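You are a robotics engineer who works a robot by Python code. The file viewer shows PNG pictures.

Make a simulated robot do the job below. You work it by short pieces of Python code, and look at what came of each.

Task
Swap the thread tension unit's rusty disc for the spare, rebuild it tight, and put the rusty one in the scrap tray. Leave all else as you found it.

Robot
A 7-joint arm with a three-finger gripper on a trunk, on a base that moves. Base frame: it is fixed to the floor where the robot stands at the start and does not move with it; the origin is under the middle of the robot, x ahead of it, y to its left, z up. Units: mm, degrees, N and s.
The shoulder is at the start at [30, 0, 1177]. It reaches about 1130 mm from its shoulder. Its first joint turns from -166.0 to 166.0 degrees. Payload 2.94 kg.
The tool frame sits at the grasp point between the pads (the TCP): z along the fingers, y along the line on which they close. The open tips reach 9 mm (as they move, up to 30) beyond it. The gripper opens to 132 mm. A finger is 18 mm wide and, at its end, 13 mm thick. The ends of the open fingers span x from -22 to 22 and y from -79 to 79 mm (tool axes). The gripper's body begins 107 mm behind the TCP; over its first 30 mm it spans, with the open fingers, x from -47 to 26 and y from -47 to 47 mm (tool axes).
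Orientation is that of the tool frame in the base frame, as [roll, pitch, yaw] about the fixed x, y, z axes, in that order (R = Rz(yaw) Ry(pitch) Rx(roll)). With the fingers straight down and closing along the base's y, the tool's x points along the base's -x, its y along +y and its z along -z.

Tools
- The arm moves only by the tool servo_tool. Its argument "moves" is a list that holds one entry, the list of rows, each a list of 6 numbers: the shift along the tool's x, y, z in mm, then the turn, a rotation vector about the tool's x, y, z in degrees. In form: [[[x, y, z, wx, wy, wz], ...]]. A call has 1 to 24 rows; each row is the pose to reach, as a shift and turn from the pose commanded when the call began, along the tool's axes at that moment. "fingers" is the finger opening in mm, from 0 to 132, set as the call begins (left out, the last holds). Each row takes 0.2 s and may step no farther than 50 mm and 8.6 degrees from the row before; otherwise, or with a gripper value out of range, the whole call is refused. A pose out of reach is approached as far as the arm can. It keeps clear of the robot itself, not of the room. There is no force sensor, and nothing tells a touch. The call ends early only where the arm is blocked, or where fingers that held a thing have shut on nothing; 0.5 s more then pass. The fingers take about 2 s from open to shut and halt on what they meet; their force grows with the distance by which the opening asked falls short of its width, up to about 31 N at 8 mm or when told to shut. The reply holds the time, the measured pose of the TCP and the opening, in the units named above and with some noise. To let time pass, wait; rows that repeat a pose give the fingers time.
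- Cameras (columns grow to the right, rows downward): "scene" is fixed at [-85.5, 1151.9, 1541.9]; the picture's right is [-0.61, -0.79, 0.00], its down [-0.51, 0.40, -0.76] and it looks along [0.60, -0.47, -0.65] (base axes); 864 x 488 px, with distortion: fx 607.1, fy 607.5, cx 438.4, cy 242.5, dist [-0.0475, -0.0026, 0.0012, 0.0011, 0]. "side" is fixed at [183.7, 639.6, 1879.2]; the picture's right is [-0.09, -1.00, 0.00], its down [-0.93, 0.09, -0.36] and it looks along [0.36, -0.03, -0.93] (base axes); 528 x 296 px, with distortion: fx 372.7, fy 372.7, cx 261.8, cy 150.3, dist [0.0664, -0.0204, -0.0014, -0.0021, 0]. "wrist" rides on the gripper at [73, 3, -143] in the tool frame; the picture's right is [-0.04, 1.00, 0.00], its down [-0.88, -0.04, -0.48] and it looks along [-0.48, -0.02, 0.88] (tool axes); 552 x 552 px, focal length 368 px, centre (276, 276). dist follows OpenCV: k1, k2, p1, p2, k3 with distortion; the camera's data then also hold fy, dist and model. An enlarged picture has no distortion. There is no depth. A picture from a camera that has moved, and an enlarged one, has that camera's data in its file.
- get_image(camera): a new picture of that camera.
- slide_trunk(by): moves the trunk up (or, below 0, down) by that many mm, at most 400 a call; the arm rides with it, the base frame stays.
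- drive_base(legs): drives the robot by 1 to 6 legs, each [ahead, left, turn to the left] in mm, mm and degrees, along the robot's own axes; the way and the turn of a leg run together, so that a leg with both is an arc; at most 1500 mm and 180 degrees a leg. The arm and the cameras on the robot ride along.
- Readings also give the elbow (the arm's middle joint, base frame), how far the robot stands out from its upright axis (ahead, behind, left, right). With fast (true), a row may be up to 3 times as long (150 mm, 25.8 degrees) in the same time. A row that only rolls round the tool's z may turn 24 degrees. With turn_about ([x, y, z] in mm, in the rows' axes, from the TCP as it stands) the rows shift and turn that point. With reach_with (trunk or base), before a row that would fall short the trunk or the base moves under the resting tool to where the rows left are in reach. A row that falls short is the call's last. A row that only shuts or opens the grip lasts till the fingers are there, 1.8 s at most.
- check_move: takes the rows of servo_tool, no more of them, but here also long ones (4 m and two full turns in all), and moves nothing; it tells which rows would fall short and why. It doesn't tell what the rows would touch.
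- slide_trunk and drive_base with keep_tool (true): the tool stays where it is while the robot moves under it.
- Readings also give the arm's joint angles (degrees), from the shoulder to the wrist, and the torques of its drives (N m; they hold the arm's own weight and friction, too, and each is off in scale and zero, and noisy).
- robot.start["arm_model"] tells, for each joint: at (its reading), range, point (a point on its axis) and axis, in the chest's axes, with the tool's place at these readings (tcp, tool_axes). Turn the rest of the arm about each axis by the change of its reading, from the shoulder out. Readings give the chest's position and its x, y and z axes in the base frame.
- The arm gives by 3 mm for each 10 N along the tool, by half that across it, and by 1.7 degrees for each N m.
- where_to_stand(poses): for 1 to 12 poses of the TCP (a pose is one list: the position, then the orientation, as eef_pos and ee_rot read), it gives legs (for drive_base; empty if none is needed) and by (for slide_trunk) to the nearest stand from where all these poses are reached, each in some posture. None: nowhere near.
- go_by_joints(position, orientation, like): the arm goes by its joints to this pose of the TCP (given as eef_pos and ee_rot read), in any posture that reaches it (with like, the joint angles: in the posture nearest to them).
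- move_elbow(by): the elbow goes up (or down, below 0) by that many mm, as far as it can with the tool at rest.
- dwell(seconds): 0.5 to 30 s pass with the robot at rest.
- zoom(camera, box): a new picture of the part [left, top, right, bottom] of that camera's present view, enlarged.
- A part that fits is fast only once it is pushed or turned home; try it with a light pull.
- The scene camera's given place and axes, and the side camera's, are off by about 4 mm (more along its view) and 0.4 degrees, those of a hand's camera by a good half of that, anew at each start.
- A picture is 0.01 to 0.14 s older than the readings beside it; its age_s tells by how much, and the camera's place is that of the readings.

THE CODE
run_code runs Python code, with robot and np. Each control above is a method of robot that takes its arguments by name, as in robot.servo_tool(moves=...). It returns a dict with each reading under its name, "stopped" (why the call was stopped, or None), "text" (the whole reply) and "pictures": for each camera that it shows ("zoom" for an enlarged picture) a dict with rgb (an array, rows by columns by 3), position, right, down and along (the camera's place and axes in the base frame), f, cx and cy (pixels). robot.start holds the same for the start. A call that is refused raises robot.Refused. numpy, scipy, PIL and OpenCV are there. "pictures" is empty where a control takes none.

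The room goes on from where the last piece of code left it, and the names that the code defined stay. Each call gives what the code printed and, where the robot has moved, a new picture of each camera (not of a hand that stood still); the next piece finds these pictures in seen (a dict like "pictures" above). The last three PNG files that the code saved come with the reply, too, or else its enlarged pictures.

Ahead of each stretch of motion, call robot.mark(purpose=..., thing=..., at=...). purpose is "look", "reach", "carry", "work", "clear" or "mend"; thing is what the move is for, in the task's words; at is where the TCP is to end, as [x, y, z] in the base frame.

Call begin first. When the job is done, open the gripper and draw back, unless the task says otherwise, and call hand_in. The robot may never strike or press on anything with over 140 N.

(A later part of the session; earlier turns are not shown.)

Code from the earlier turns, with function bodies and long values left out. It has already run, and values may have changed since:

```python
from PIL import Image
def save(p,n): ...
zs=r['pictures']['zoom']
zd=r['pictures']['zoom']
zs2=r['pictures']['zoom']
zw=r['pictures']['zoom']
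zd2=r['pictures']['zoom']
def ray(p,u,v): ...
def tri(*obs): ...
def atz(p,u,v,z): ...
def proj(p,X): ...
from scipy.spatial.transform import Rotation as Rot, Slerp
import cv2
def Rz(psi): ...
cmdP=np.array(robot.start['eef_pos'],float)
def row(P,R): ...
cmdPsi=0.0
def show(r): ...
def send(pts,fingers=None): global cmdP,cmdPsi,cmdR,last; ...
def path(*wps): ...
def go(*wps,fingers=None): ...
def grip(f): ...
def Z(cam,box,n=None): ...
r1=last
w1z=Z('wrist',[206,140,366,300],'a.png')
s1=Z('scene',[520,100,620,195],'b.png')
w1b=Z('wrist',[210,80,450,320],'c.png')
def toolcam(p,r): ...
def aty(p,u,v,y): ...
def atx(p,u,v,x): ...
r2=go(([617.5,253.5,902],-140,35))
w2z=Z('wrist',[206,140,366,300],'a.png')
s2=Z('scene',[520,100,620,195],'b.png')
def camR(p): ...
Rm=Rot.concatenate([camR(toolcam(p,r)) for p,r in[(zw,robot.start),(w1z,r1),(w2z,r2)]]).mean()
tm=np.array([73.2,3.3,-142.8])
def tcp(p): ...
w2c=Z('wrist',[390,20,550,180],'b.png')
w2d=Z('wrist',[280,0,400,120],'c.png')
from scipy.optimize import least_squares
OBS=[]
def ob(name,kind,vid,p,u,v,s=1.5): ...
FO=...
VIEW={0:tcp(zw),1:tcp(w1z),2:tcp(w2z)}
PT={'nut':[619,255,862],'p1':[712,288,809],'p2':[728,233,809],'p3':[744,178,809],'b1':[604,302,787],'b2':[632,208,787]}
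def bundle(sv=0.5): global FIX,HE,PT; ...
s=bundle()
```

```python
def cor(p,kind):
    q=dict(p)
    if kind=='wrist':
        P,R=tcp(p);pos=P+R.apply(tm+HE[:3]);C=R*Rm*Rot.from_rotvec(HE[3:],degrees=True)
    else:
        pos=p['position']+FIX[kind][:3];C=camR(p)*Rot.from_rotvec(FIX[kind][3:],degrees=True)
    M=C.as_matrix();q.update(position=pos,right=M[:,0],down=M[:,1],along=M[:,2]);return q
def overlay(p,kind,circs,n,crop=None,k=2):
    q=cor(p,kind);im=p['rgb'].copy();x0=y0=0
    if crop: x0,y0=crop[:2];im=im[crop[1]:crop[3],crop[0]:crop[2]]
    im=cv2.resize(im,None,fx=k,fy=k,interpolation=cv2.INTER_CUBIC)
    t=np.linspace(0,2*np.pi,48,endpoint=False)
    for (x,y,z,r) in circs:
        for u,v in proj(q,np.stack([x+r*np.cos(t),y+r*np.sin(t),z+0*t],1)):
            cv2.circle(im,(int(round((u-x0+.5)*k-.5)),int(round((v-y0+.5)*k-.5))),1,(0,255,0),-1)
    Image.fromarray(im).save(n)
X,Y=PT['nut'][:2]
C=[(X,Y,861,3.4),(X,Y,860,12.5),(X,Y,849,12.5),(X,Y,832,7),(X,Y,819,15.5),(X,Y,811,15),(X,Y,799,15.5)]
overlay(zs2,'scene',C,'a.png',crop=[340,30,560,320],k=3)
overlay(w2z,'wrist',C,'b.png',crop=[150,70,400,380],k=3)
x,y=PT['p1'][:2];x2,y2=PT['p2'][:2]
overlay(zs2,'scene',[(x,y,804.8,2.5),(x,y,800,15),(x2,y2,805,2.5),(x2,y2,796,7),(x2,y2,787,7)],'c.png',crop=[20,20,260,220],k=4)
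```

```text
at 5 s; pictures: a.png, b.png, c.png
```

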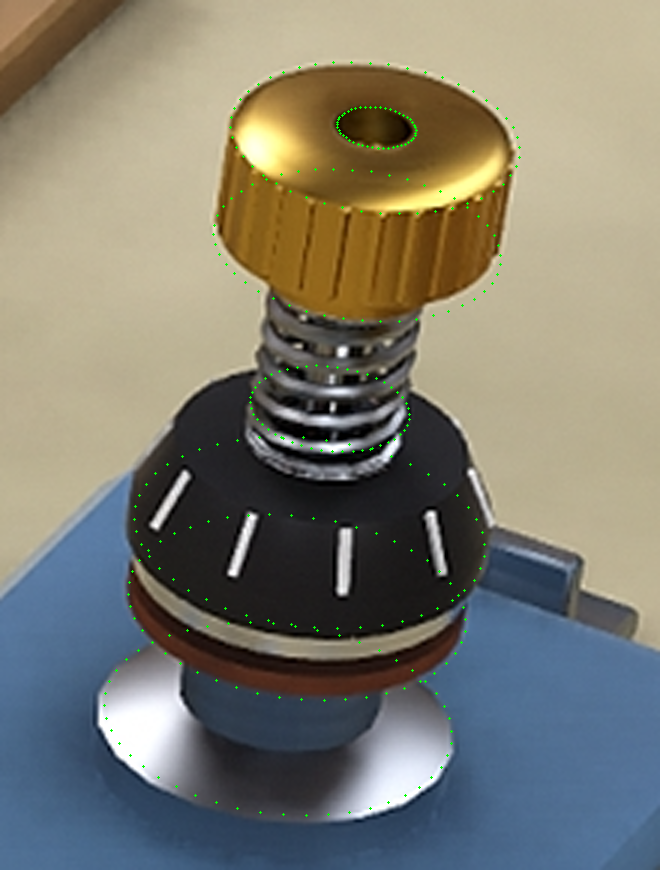

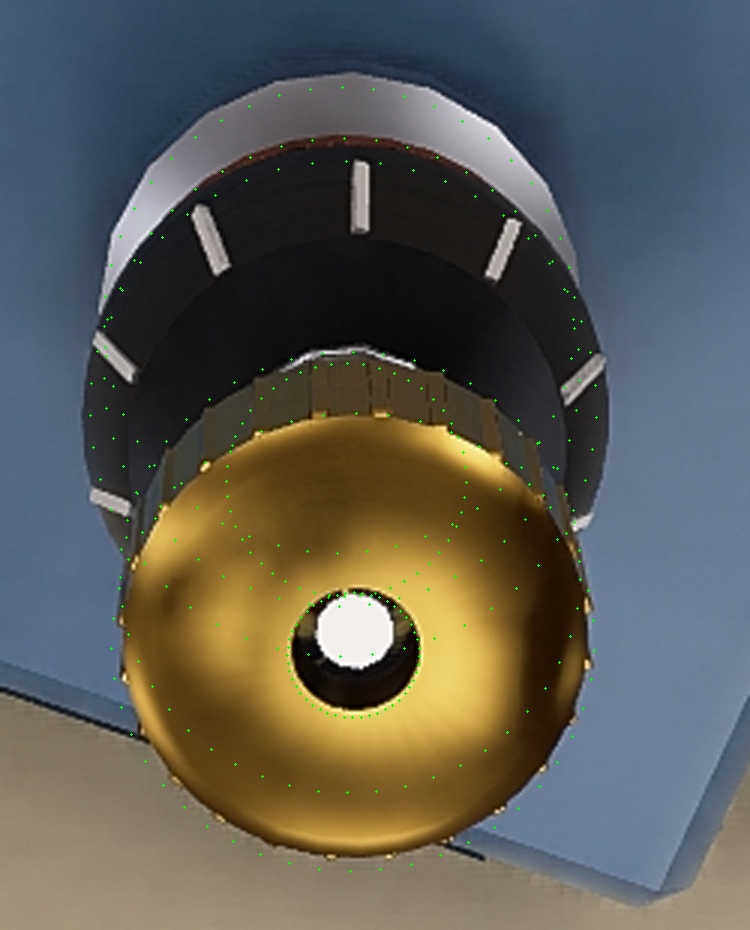

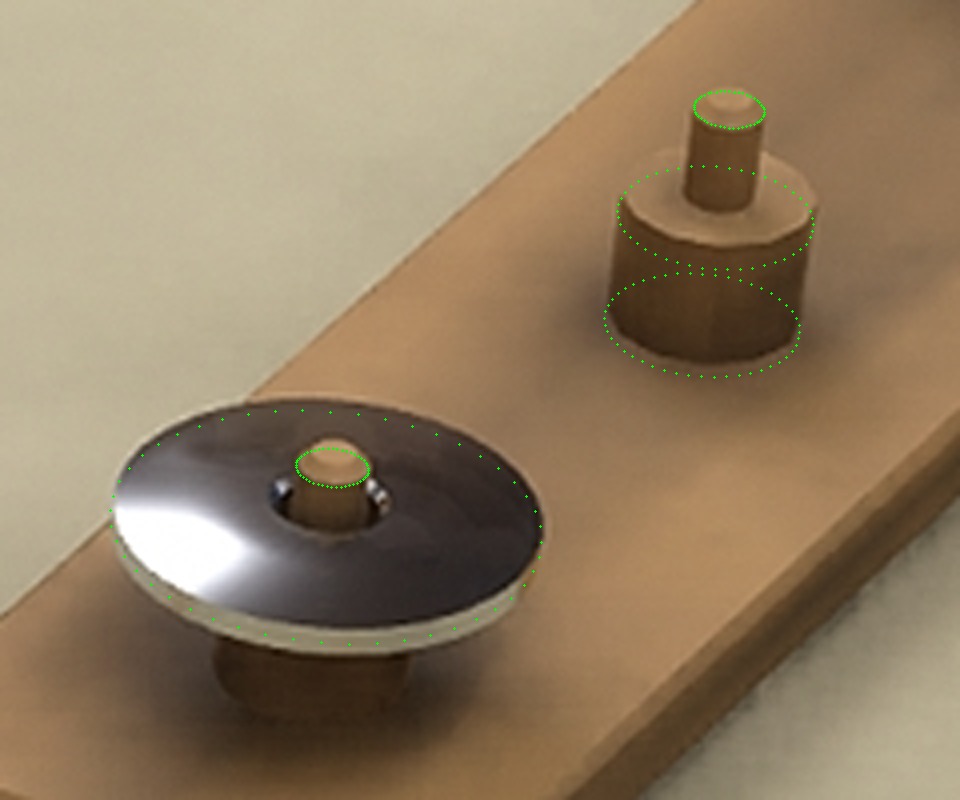

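```python
def where():
    p=robot.get_image(camera='wrist')['pictures']['wrist'];P,R=tcp(p)
    print('tcp',P.round(2),R.as_euler('xyz',degrees=True).round(2),'off',(P-cmdP).round(2));return P
WB=[226,170,346,290]; SB=[537,128,597,188]
def look(tag='',sb=None):
    global lw,ls
    lw=Z('wrist',WB,'w%s.png'%tag); ls=Z('scene',sb or SB,'s%s.png'%tag); return lw,ls
where()
robot.mark(purpose='reach',thing='thumb nut of the tension unit',at=[619.2,254.9,879.5])
go(([619.3,254.5,877.5],-140,10)); where(); w3,s3=look()
```

```text
tcp [617.1  253.74 904.49] [-179.82   -0.18   40.06] off [-0.4   0.24  2.49]
cmd [619.3 254.5 877.5] -140.0
{'stopped': None, 'clock': 6.1, 'eef_pos': [616.4, 254.4, 879.6], 'ee_rot': [-179.8, 0.0, 40.1], 'finger_gap': 44.1, 'joint angles': [-23.2, 35.5, 21.3, 83.9, 0.3, 38.9, 162.9], 'joint torques': [0.08, -33.37, -21.35, -8.33, 0.05, -0.06, -0.02]}
tcp [618.28 254.46 881.19] [-1.7974e+02  6.0000e-02  4.0120e+01] off [-1.02 -0.04  3.69]
at 6 s; pictures: scene, wrist, side, w.png, s.png
```

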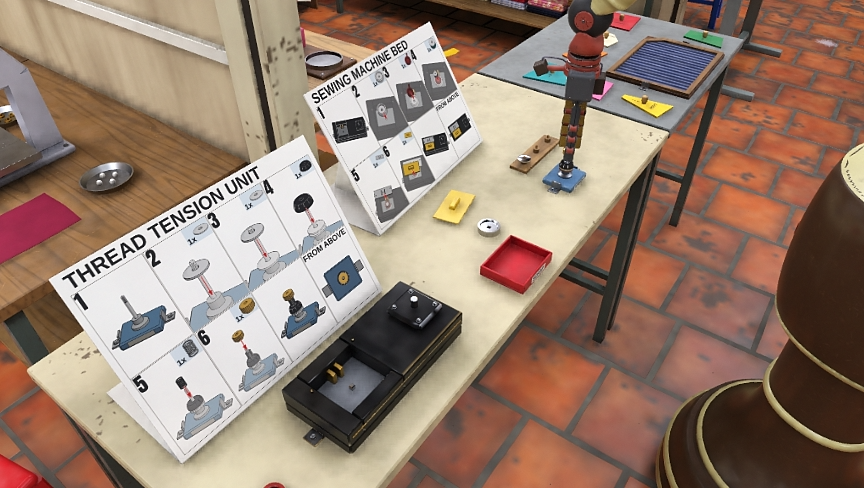

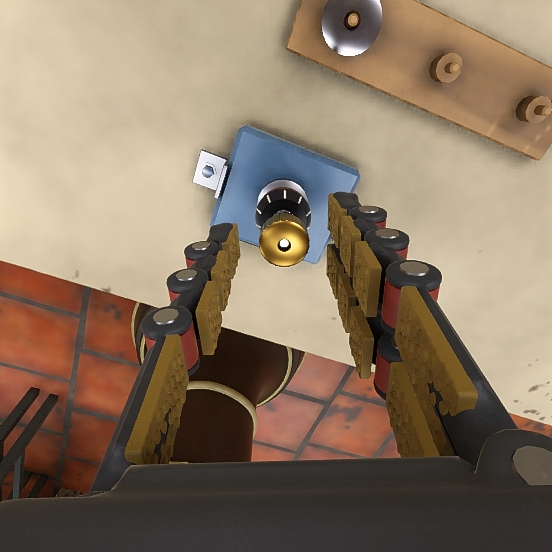

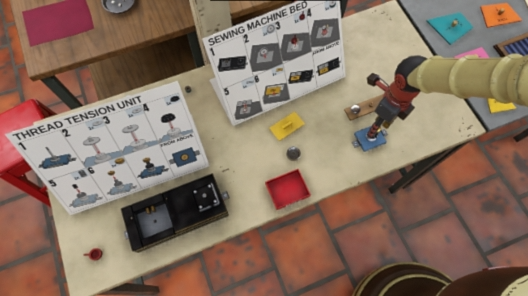

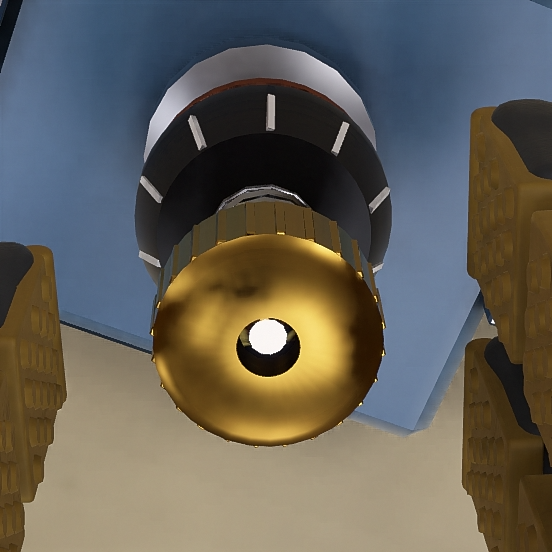

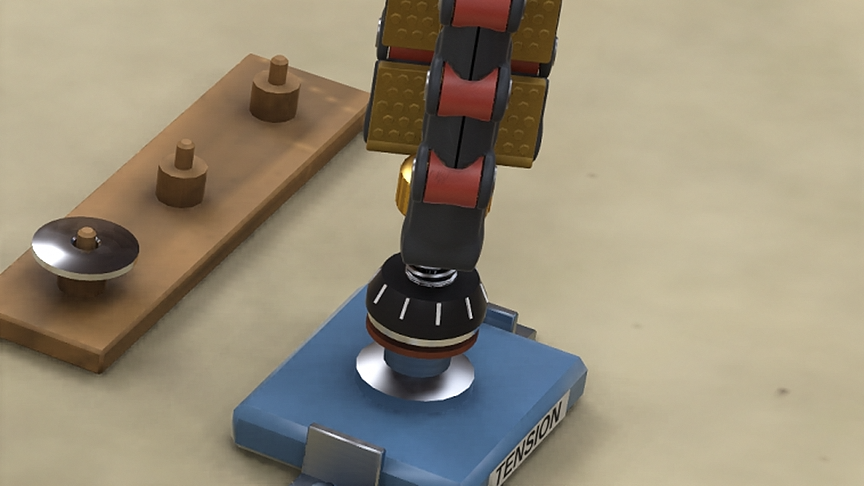

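```python
VIEW[3]=tcp(w3)
w3b=Z('wrist',[392,20,552,180],'a.png'); w3c=Z('wrist',[290,0,410,120],'b.png')
ob('nut','wrist',3,w3,268.3,346.7)
FO+=[('scene',3,s3,367,150,13,1,1),('scene',3,s3,533,167,-13,-1,1)]
def intool(p,u,v,zt):
    P,R=tcp(p);o,d=ray(cor(p,'wrist'),u,v);o=R.inv().apply(o-P);d=R.inv().apply(d);return (o+d*(zt-o[2])/d[2]).round(2)
for zt in(18,20,22): print(intool(w3,268.3,346.7,zt))
print(proj(cor(w3b,'wrist'),[PT['p2'],PT['p3']]),proj(cor(w3c,'wrist'),PT['p1']))
```

```text
[ 0.7   0.47 18.  ]
[-0.18  0.49 20.  ]
[-1.06  0.5  22.  ]
[[216.2060116  157.73943589]
 [533.6673165  307.36749696]] [290.62633151  80.86529525]
at 6 s; pictures: a.png, b.png
```

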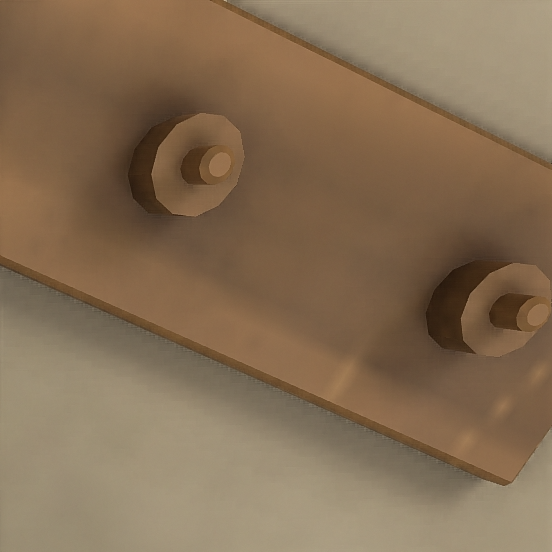

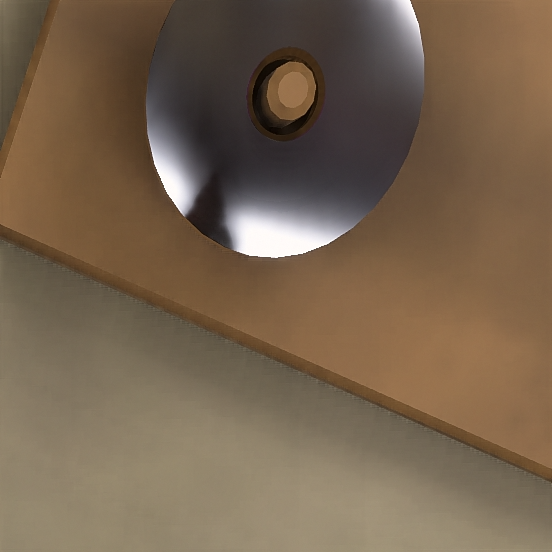

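```python
ob('p2','wrist',3,w3b,220,164);ob('p3','wrist',3,w3b,538,314);ob('p1','wrist',3,w3c,293,89)
s=bundle(1.0); print(s.fun[:2*(len(OBS)+len(FO))].reshape(-1,2).round(1).tolist())
for v in VIEW: print(v,(VIEW[v][0]+s.x[21+6*v:24+6*v]).round(2))
```

```text
cost 9.756500059057938 59 he [-1.31 -3.67 -0.07 -0.18 -0.08 -0.06] [0.77 0.55 2.36 0.16 0.16 0.17] 
scene [ 0.23 -0.21 -0.57 -0.04 -0.08 -0.27] side [-1.32  1.5   0.44  0.04  0.01  0.17] g,zt,h [22.35 28.71  8.8 ] [0.19 2.66 0.23]
view 0 [-0.09  0.34  0.    0.02  0.01  0.01]
view 1 [ 0.62 -0.51 -0.11 -0.01 -0.02 -0.03]
view 2 [-0.64 -0.28  0.69 -0.    0.01  0.02]
view 3 [ 0.18  0.36 -0.57  0.01  0.01  0.01]
nut [619.04 254.8  861.6 ] [0.57 0.6  2.71]
p1 [715.18 286.43 805.43] [0.83 0.68 3.01]
p2 [732.15 230.94 805.69] [0.87 0.74 3.05]
p3 [749.29 175.31 805.47] [0.95 0.9  3.06]
b1 [604.27 303.46 787.6 ] [0.68 0.7  2.86]
b2 [634.56 205.66 785.87] [0.81 0.73 3.1 ]
[[-0.3, 0.4], [-0.2, -0.2], [0.2, -0.3], [0.6, -0.1], [0.8, -0.1], [0.1, 0.5], [0.6, -0.9], [0.7, -1.1], [-0.5, 0.4], [-0.0, 0.4], [-0.2, 0.0], [0.2, 0.4], [-0.0, -0.3], [-0.0, -0.3], [-0.0, 0.1], [0.3, 0.1], [0.0, 0.0], [-0.4, 0.6], [0.3, -0.3], [0.0, -0.1], [0.2, -0.1], [-0.4, 0.0], [0.2, 0.1], [-0.0, -0.0], [-0.0, -0.0], [-0.2, -0.1], [-0.1, -0.1], [0.2, -0.0], [0.1, -0.1], [0.1, -0.7], [-0.1, -0.0], [0.1, 1.5], [-0.5, -0.3], [0.0, 0.4], [0.2, 0.2], [-0.8, -0.8], [0.1, 0.0], [-0.8, 1.0], [0.0, -0.4], [-0.5, 0.3]]
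0 [ 489.25  101.83 1019.78]
1 [621.35 254.84 925.64]
2 [616.47 253.46 905.18]
3 [618.46 254.82 880.62]
at 6 s; pictures: none, as the robot has not moved
```

```python
def roll(psi,dz=0,step=20,fingers=None,pre=[]):
    n=int(np.ceil(abs(psi-cmdPsi)/step));return send(pre+[(cmdP+[0,0,dz*k/n],cmdPsi+(psi-cmdPsi)*k/n) for k in range(1,n+1)],fingers)
robot.mark(purpose='work',thing='thumb nut of the tension unit',at=[619,254.8,881])
grip(14); where(); look('1')
roll(-52,0.5,step=15); where(); w4,s4=look()
```

```text
cmd [619.3 254.5 877.5] -140.0
{'stopped': None, 'clock': 7.9, 'eef_pos': [616.9, 254.2, 879.6], 'ee_rot': [-180.0, 0.1, 40.1], 'finger_gap': 22.7, 'joint angles': [-23.3, 35.7, 21.3, 83.7, 0.1, 39.1, 163.2], 'joint torques': [-2.11, -33.6, -21.37, -8.26, 0.49, 0.07, 0.03]}
tcp [617.95 254.35 880.12] [-1.7981e+02  9.0000e-02  4.0150e+01] off [-1.35 -0.15  2.62]
cmd [619.3 254.5 878. ] -52.0
{'stopped': None, 'clock': 9.5, 'eef_pos': [616.9, 254.3, 879.8], 'ee_rot': [-180.0, 0.1, 127.6], 'finger_gap': 22.7, 'joint angles': [-23.3, 35.1, 22.2, 83.5, 0.0, 38.8, 75.6], 'joint torques': [-1.04, -34.21, -21.18, -7.82, 0.39, 0.5, 0.05]}
tcp [618.04 254.04 881.05] [1.7999e+02 1.2000e-01 1.2770e+02] off [-1.26 -0.46  3.05]
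at 10 s; pictures: scene, wrist, side, s1.png, w.png, s.png
```

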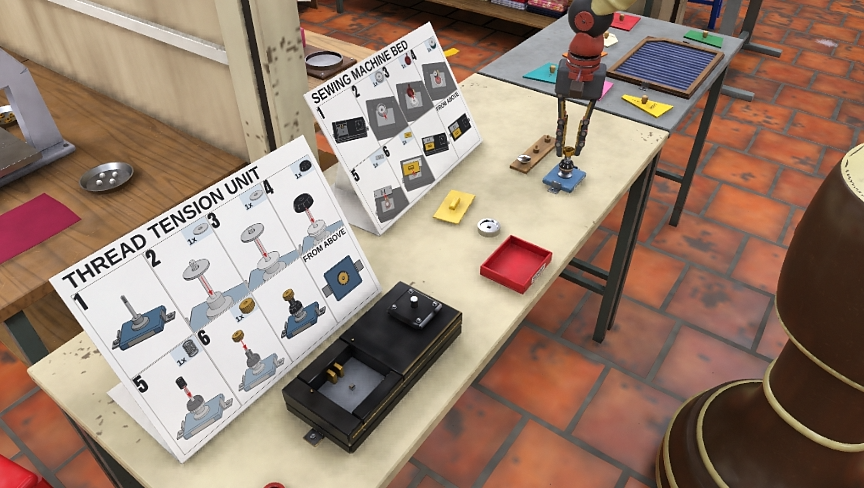

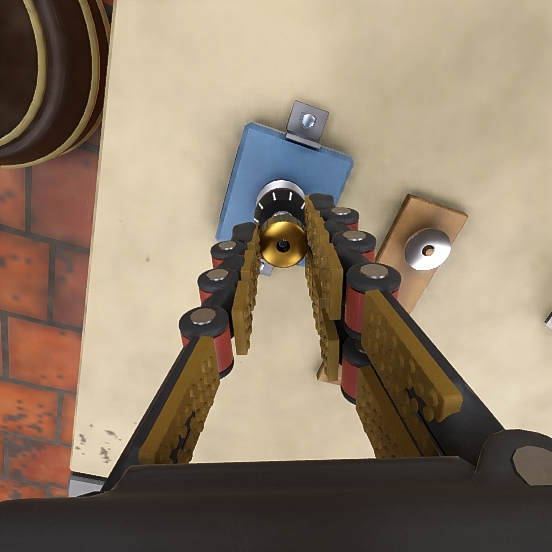

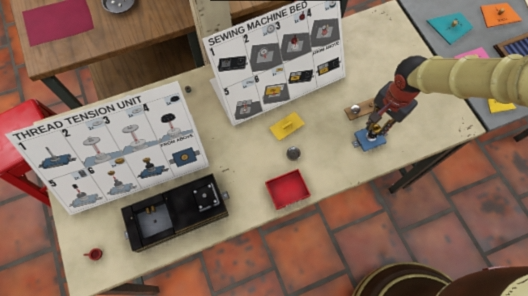

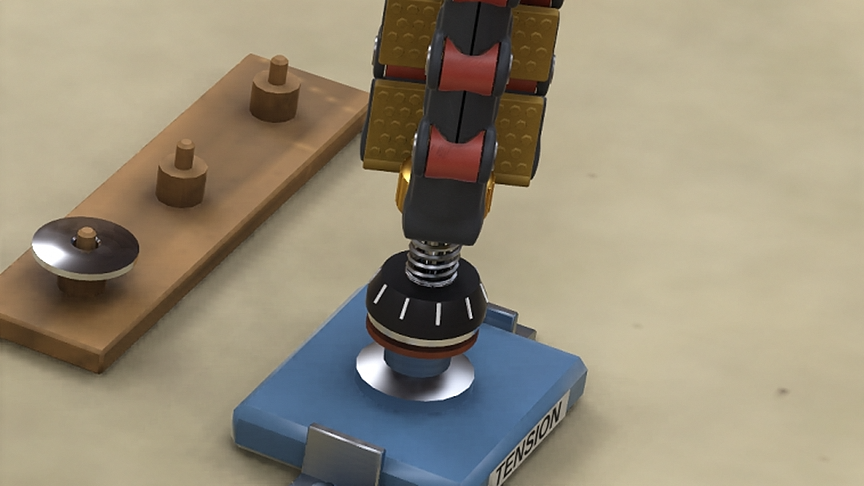

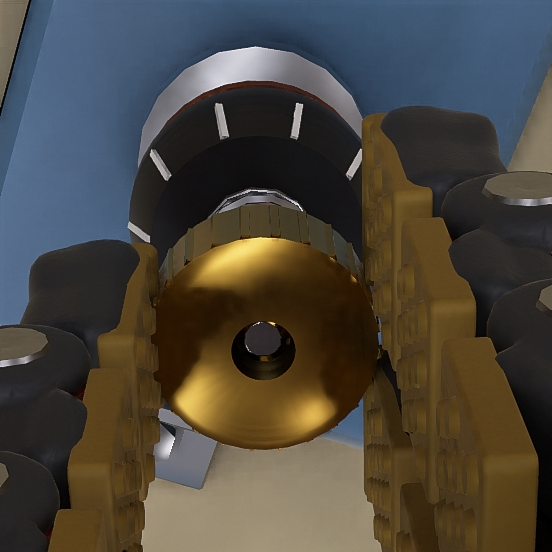

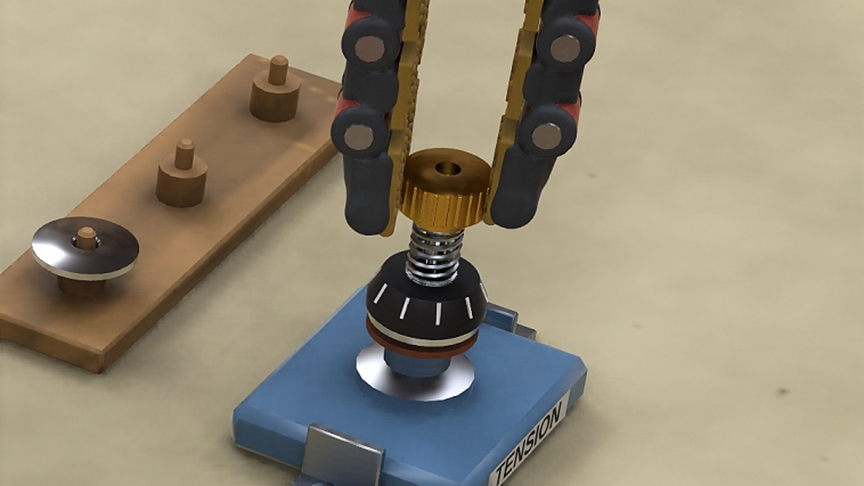

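```python
X,Y=PT['nut'][:2]
def zon(p,u,v,xy=None,kind='scene'):
    xy=(X,Y) if xy is None else xy
    o,d=ray(cor(p,kind),u,v);t=((np.array(xy)-o[:2])@d[:2])/(d[:2]@d[:2]);return (o+t*d).round(2)
print(zon(zs2,464,72),zon(s4,448.5,168.5))
overlay(s4,'scene',[(X,Y,861.6,3.3),(X,Y,861.3,12)],'a.png',crop=[340,110,560,330],k=4)
overlay(zs2,'scene',[(X,Y,861.6,3.3),(X,Y,861.3,12)],'b.png',crop=[356,14,576,234],k=4)
```

```text
[619.26 254.97 861.5 ] [619.1  254.84 861.71]
at 10 s; pictures: a.png, b.png
```

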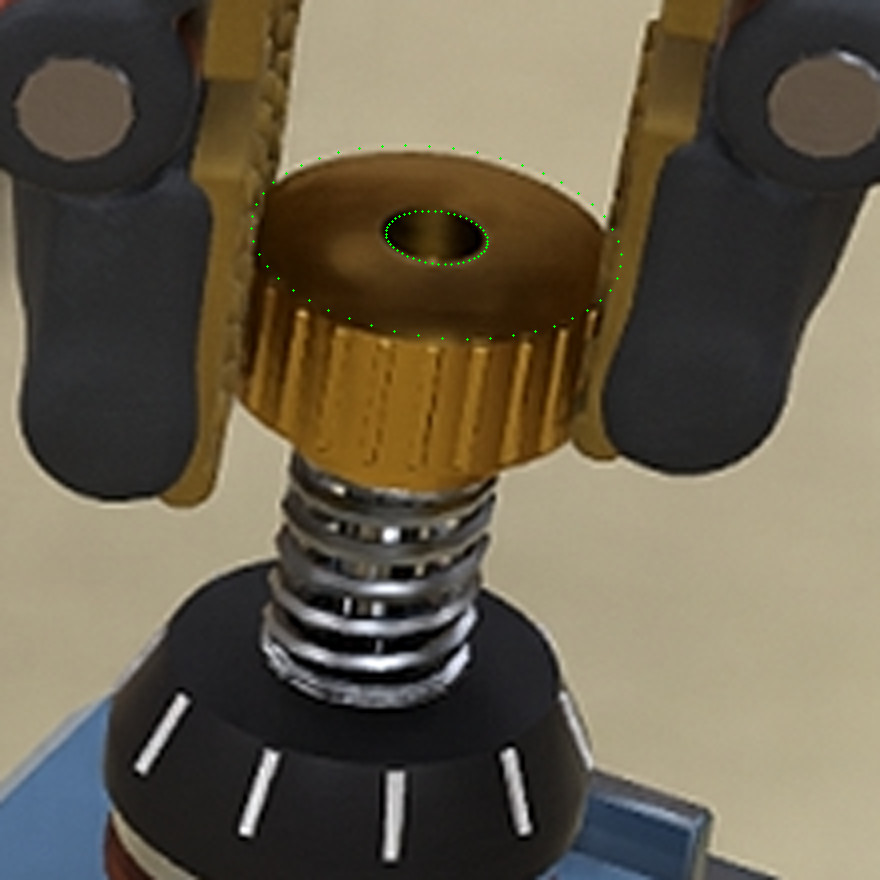

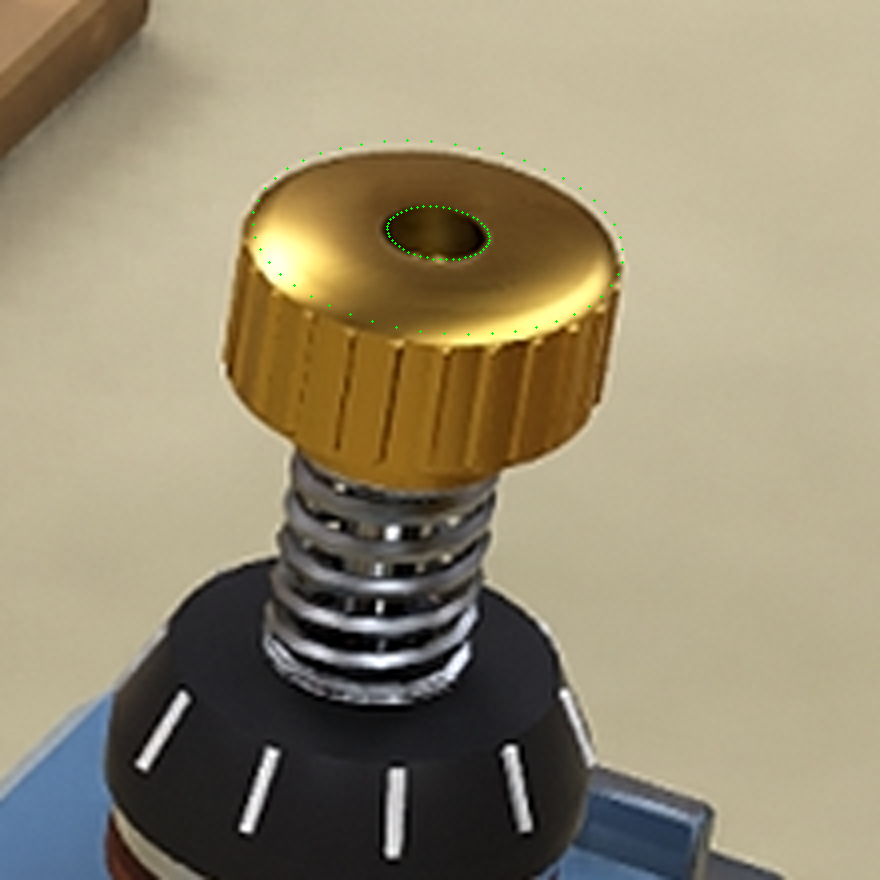

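```python
roll(188,3.0,step=22); where(); w5,s5=look()
```

```text
cmd [619.3 254.5 881. ] 188.0
{'stopped': None, 'clock': 12.1, 'eef_pos': [617.4, 253.4, 880.8], 'ee_rot': [-179.9, 0.2, 8.0], 'finger_gap': 22.7, 'joint angles': [-23.2, 34.1, 24.0, 82.2, 0.2, 39.4, -164.9], 'joint torques': [0.61, -40.16, -25.87, -11.1, 0.21, -0.38, 0.09]}
tcp [617.69 254.78 881.67] [-1.7982e+02  1.3000e-01  8.0800e+00] off [-1.61  0.28  0.67]
at 12 s; pictures: scene, wrist, side, w.png, s.png
```

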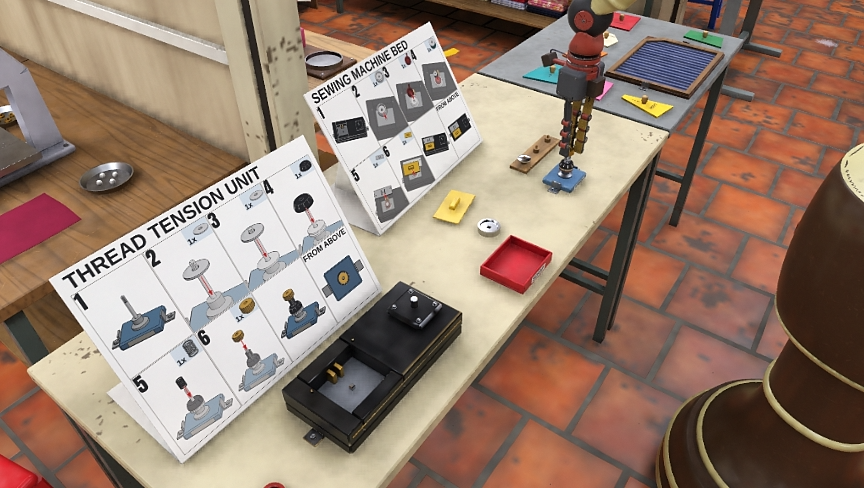

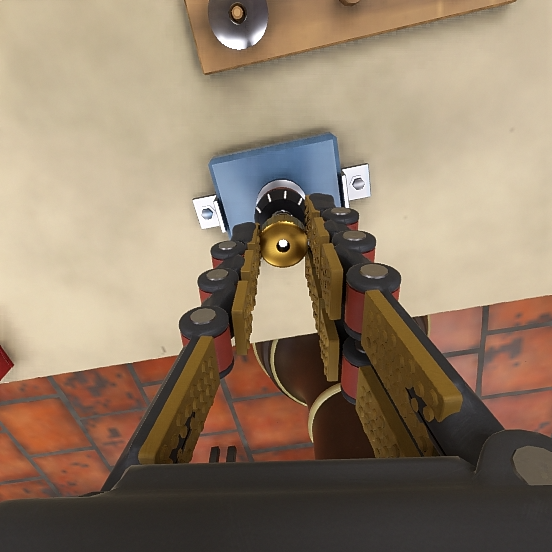

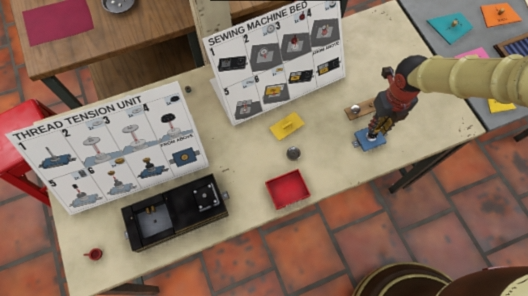

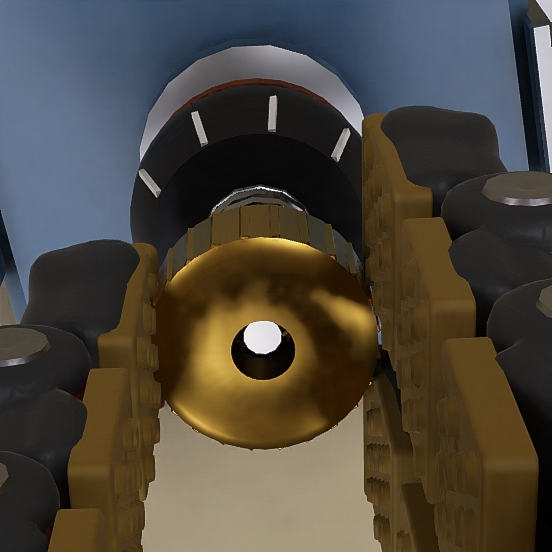

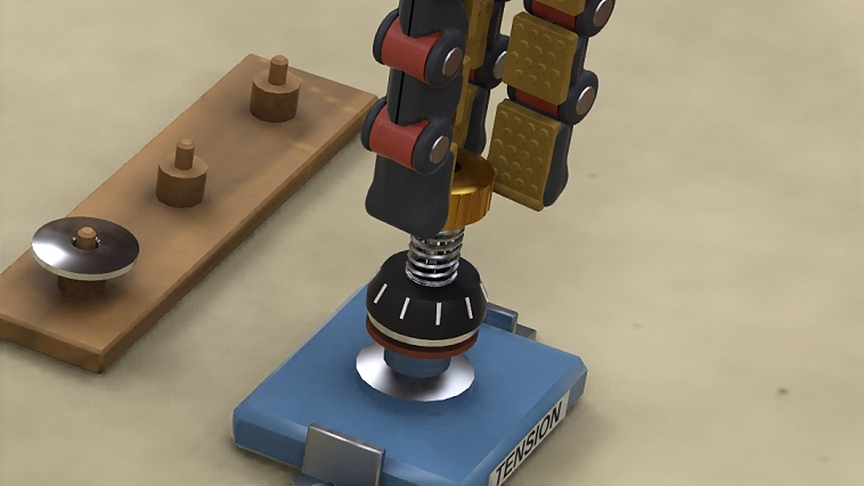

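```python
def here(): return [(cmdP.copy(),cmdPsi)]
roll(-142,-2.2,step=23.6,fingers=34,pre=here()); where(); w6,s6=look('1')
roll(188,3.2,step=22,fingers=14,pre=here()); where(); w7,s7=look()
```

```text
cmd [619.3 254.5 878.8] -142.0
{'stopped': None, 'clock': 16.0, 'eef_pos': [618.0, 254.5, 881.9], 'ee_rot': [179.9, 0.1, 37.9], 'finger_gap': 33.4, 'joint angles': [-23.3, 34.1, 24.5, 81.6, 0.0, 39.4, 165.5], 'joint torques': [-0.38, -32.91, -21.34, -8.15, -0.06, 0.11, -0.03]}
tcp [618.93 254.62 882.44] [1.7999e+02 3.0000e-02 3.7860e+01] off [-0.37  0.12  3.64]
cmd [619.3 254.5 882. ] 188.0
{'stopped': None, 'clock': 20.3, 'eef_pos': [618.5, 254.4, 883.6], 'ee_rot': [180.0, -0.1, 8.1], 'finger_gap': 22.4, 'joint angles': [-23.3, 32.8, 26.5, 80.6, 0.1, 39.7, -164.8], 'joint torques': [1.66, -36.74, -22.94, -8.34, -0.15, 0.81, 0.07]}
tcp [617.14 255.72 883.55] [-1.7987e+02  4.0000e-02  8.2100e+00] off [-2.16  1.22  1.55]
at 20 s; pictures: scene, wrist, side, s1.png, w.png, s.png
```

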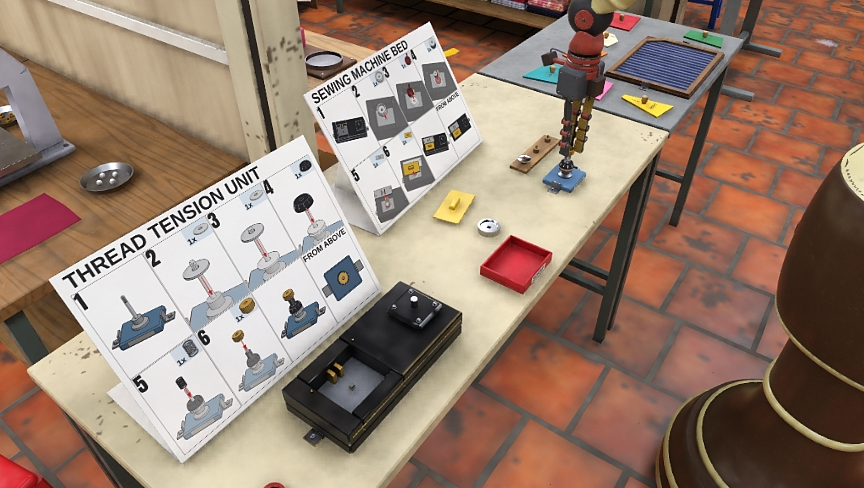

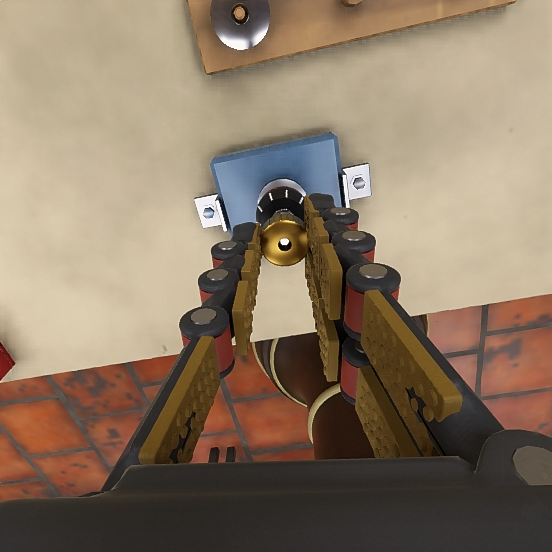

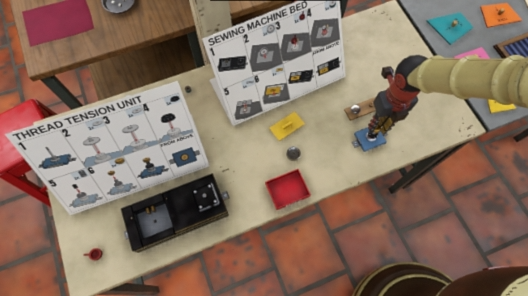

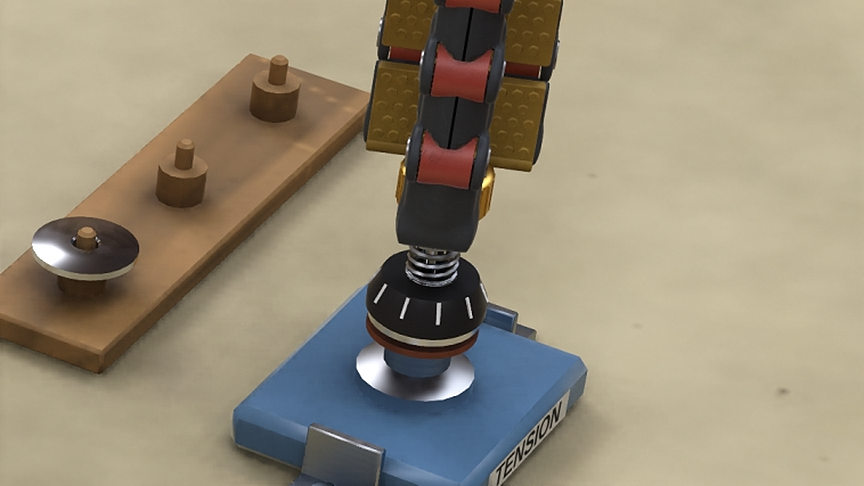

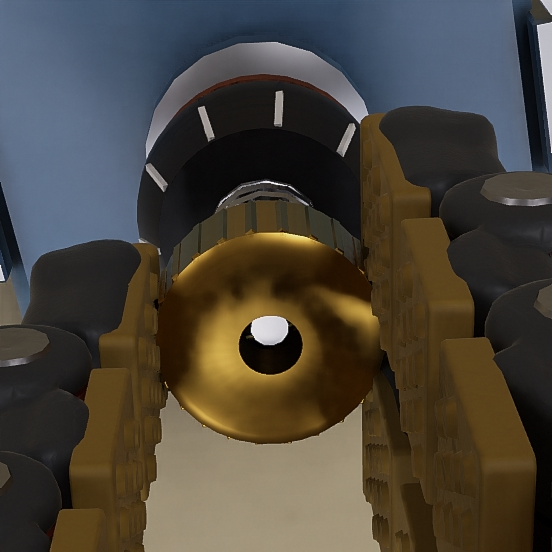

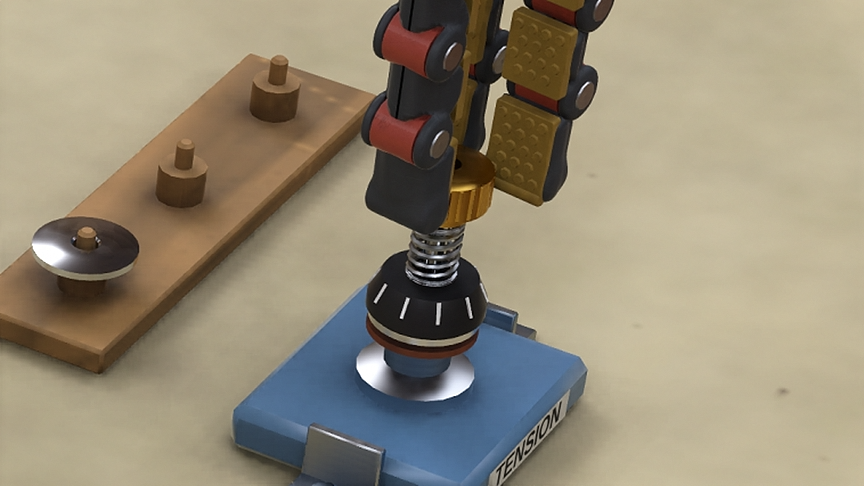

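```python
go((cmdP+[0,0,3],None,3)); where(); w8,s8=look()
```

```text
cmd [619.3 254.5 885. ] 188.0
{'stopped': None, 'clock': 20.8, 'eef_pos': [618.5, 254.4, 883.6], 'ee_rot': [180.0, 0.0, 8.1], 'finger_gap': 22.4, 'joint angles': [-23.3, 32.7, 26.5, 80.7, 0.1, 39.7, -164.8], 'joint torques': [1.41, -40.86, -26.88, -10.29, 0.0, 0.56, 0.05]}
tcp [617.14 255.75 883.56] [-1.7989e+02  1.2000e-01  8.2100e+00] off [-2.16  1.25 -1.44]
at 21 s; pictures: scene, wrist, side, w.png, s.png
```

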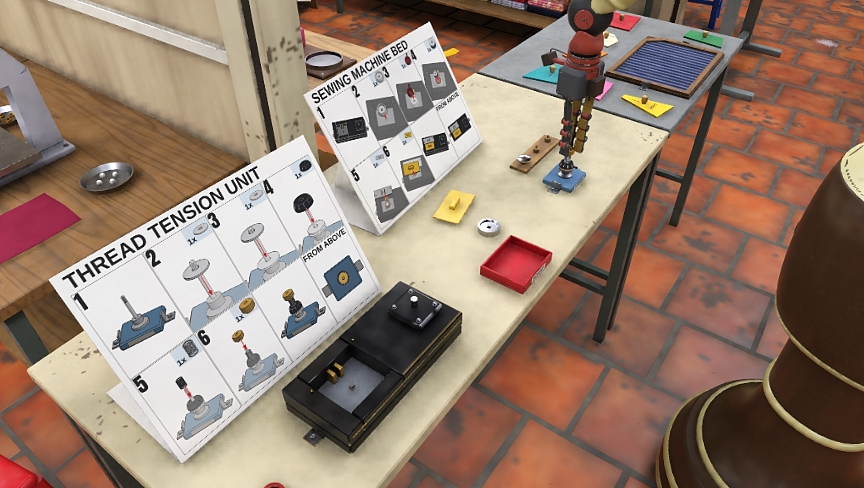

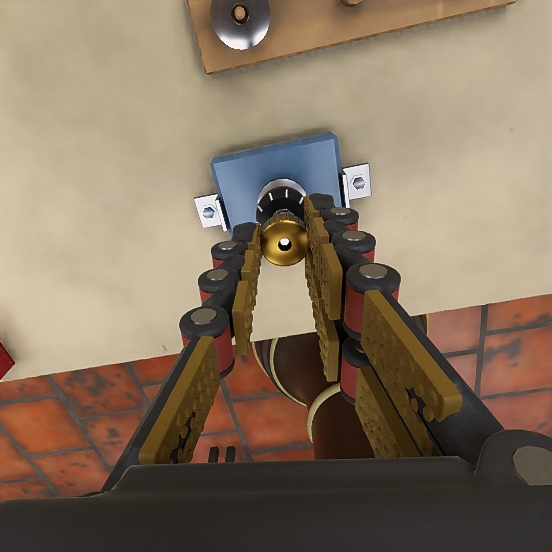

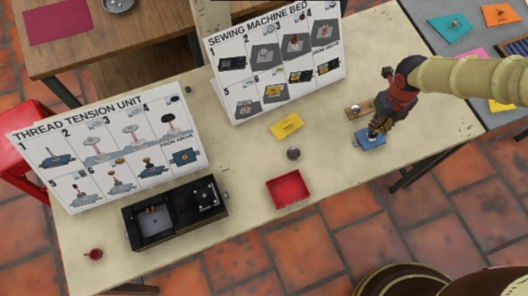

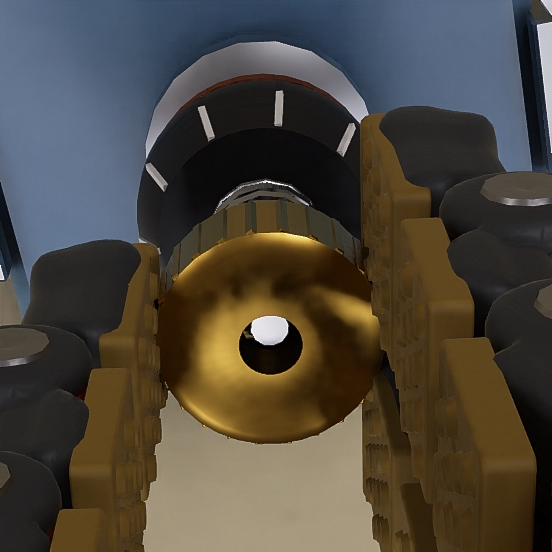

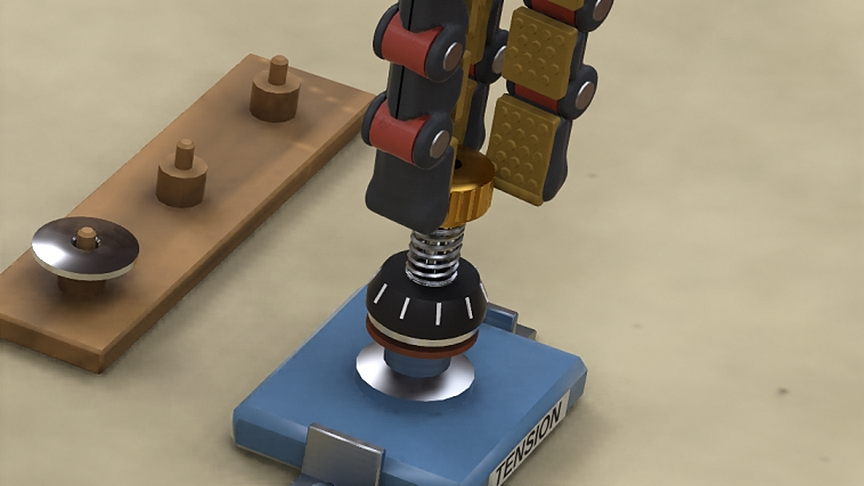

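```python
roll(-142,-5.5,step=23.6,fingers=34,pre=here()); where()
roll(188,5.5,step=22,fingers=14,pre=here()); where(); w9,s9=look()
```

```text
cmd [619.3 254.5 879.5] -142.0
{'stopped': None, 'clock': 25.1, 'eef_pos': [618.6, 254.3, 882.1], 'ee_rot': [179.9, 0.1, 38.0], 'finger_gap': 34.3, 'joint angles': [-23.2, 34.8, 22.9, 82.6, 0.2, 39.4, 165.0], 'joint torques': [-0.07, -34.13, -21.06, -8.35, -0.01, 0.01, -0.03]}
tcp [618.02 254.21 883.41] [-1.7981e+02  8.0000e-02  3.7970e+01] off [-1.28 -0.29  3.91]
cmd [619.3 254.5 885. ] 188.0
{'stopped': None, 'clock': 29.7, 'eef_pos': [617.4, 254.9, 882.6], 'ee_rot': [-179.8, 0.0, 8.4], 'finger_gap': 22.6, 'joint angles': [-23.3, 34.1, 23.3, 82.9, 0.2, 39.2, -165.2], 'joint torques': [1.49, -40.93, -26.11, -10.0, -0.08, 0.89, 0.01]}
tcp [619.97 255.94 883.45] [-1.7987e+02  3.0000e-02  8.3600e+00] off [ 0.67  1.44 -1.55]
at 30 s; pictures: scene, wrist, side, w.png, s.png
```

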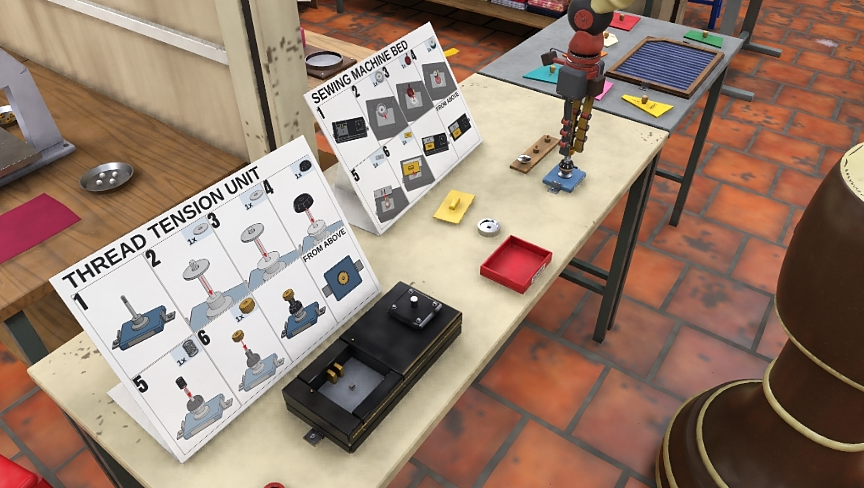

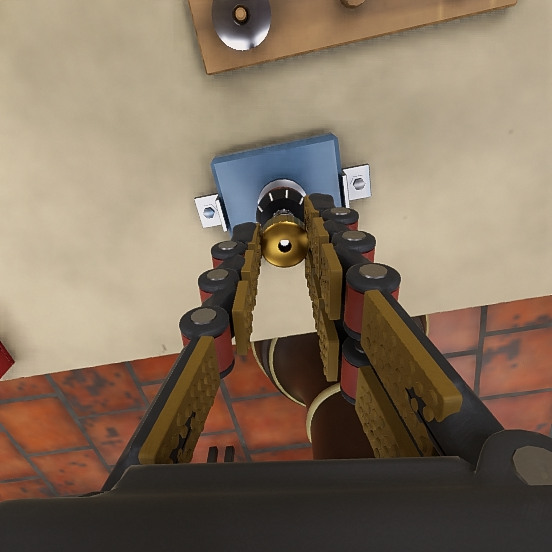

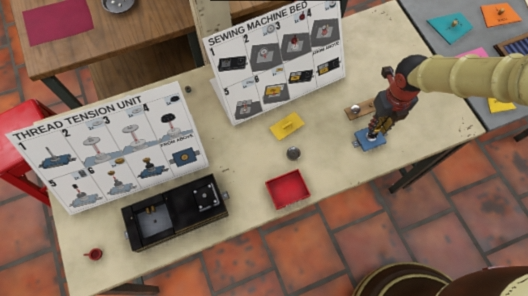

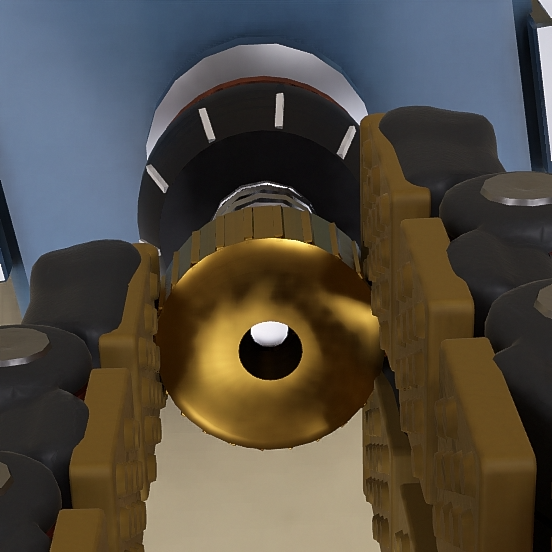

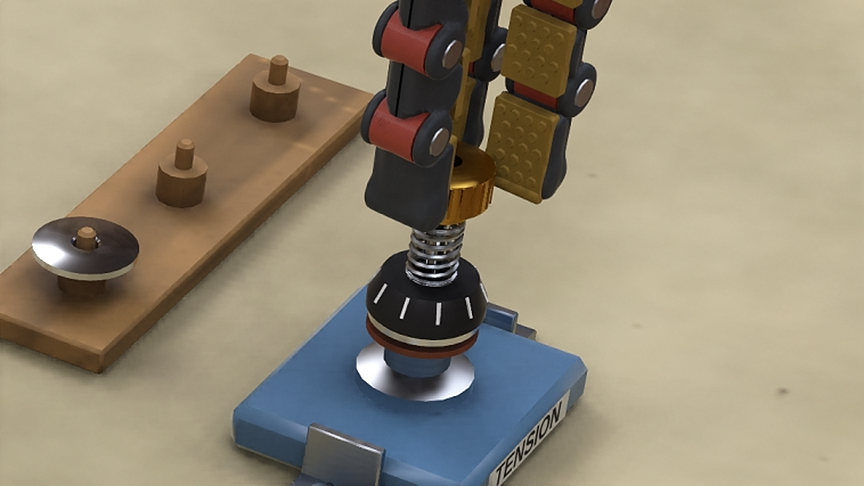

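```python
nst=3
for i in range(2):
    roll(-142,-4.7,step=23.6,fingers=34,pre=here())
    r=roll(188,5.6,step=22,fingers=14,pre=here()); where(); nst+=1; look()
    if r['stopped'] or r['joint torques'][1]>-38.8: break
print(nst)
```

```text
cmd [619.3 254.5 880.3] -142.0
{'stopped': None, 'clock': 33.7, 'eef_pos': [617.2, 254.4, 882.8], 'ee_rot': [-179.7, 0.1, 37.7], 'finger_gap': 34.3, 'joint angles': [-23.2, 34.7, 22.9, 82.6, 0.5, 39.6, 165.0], 'joint torques': [0.34, -34.35, -21.21, -8.19, -0.06, -0.01, -0.12]}
cmd [619.3 254.5 885.9] 188.0
{'stopped': None, 'clock': 38.2, 'eef_pos': [617.9, 254.5, 888.6], 'ee_rot': [-179.8, 0.2, 8.0], 'finger_gap': 22.5, 'joint angles': [-23.2, 33.1, 25.1, 81.3, 0.4, 40.1, -165.1], 'joint torques': [0.0, -33.82, -22.48, -9.65, 0.17, -0.05, 0.08]}
tcp [618.57 255.44 889.31] [-1.7964e+02  6.0000e-02  8.0000e+00] off [-0.73  0.94  3.41]
4
at 38 s; pictures: scene, wrist, side, w.png, s.png
```

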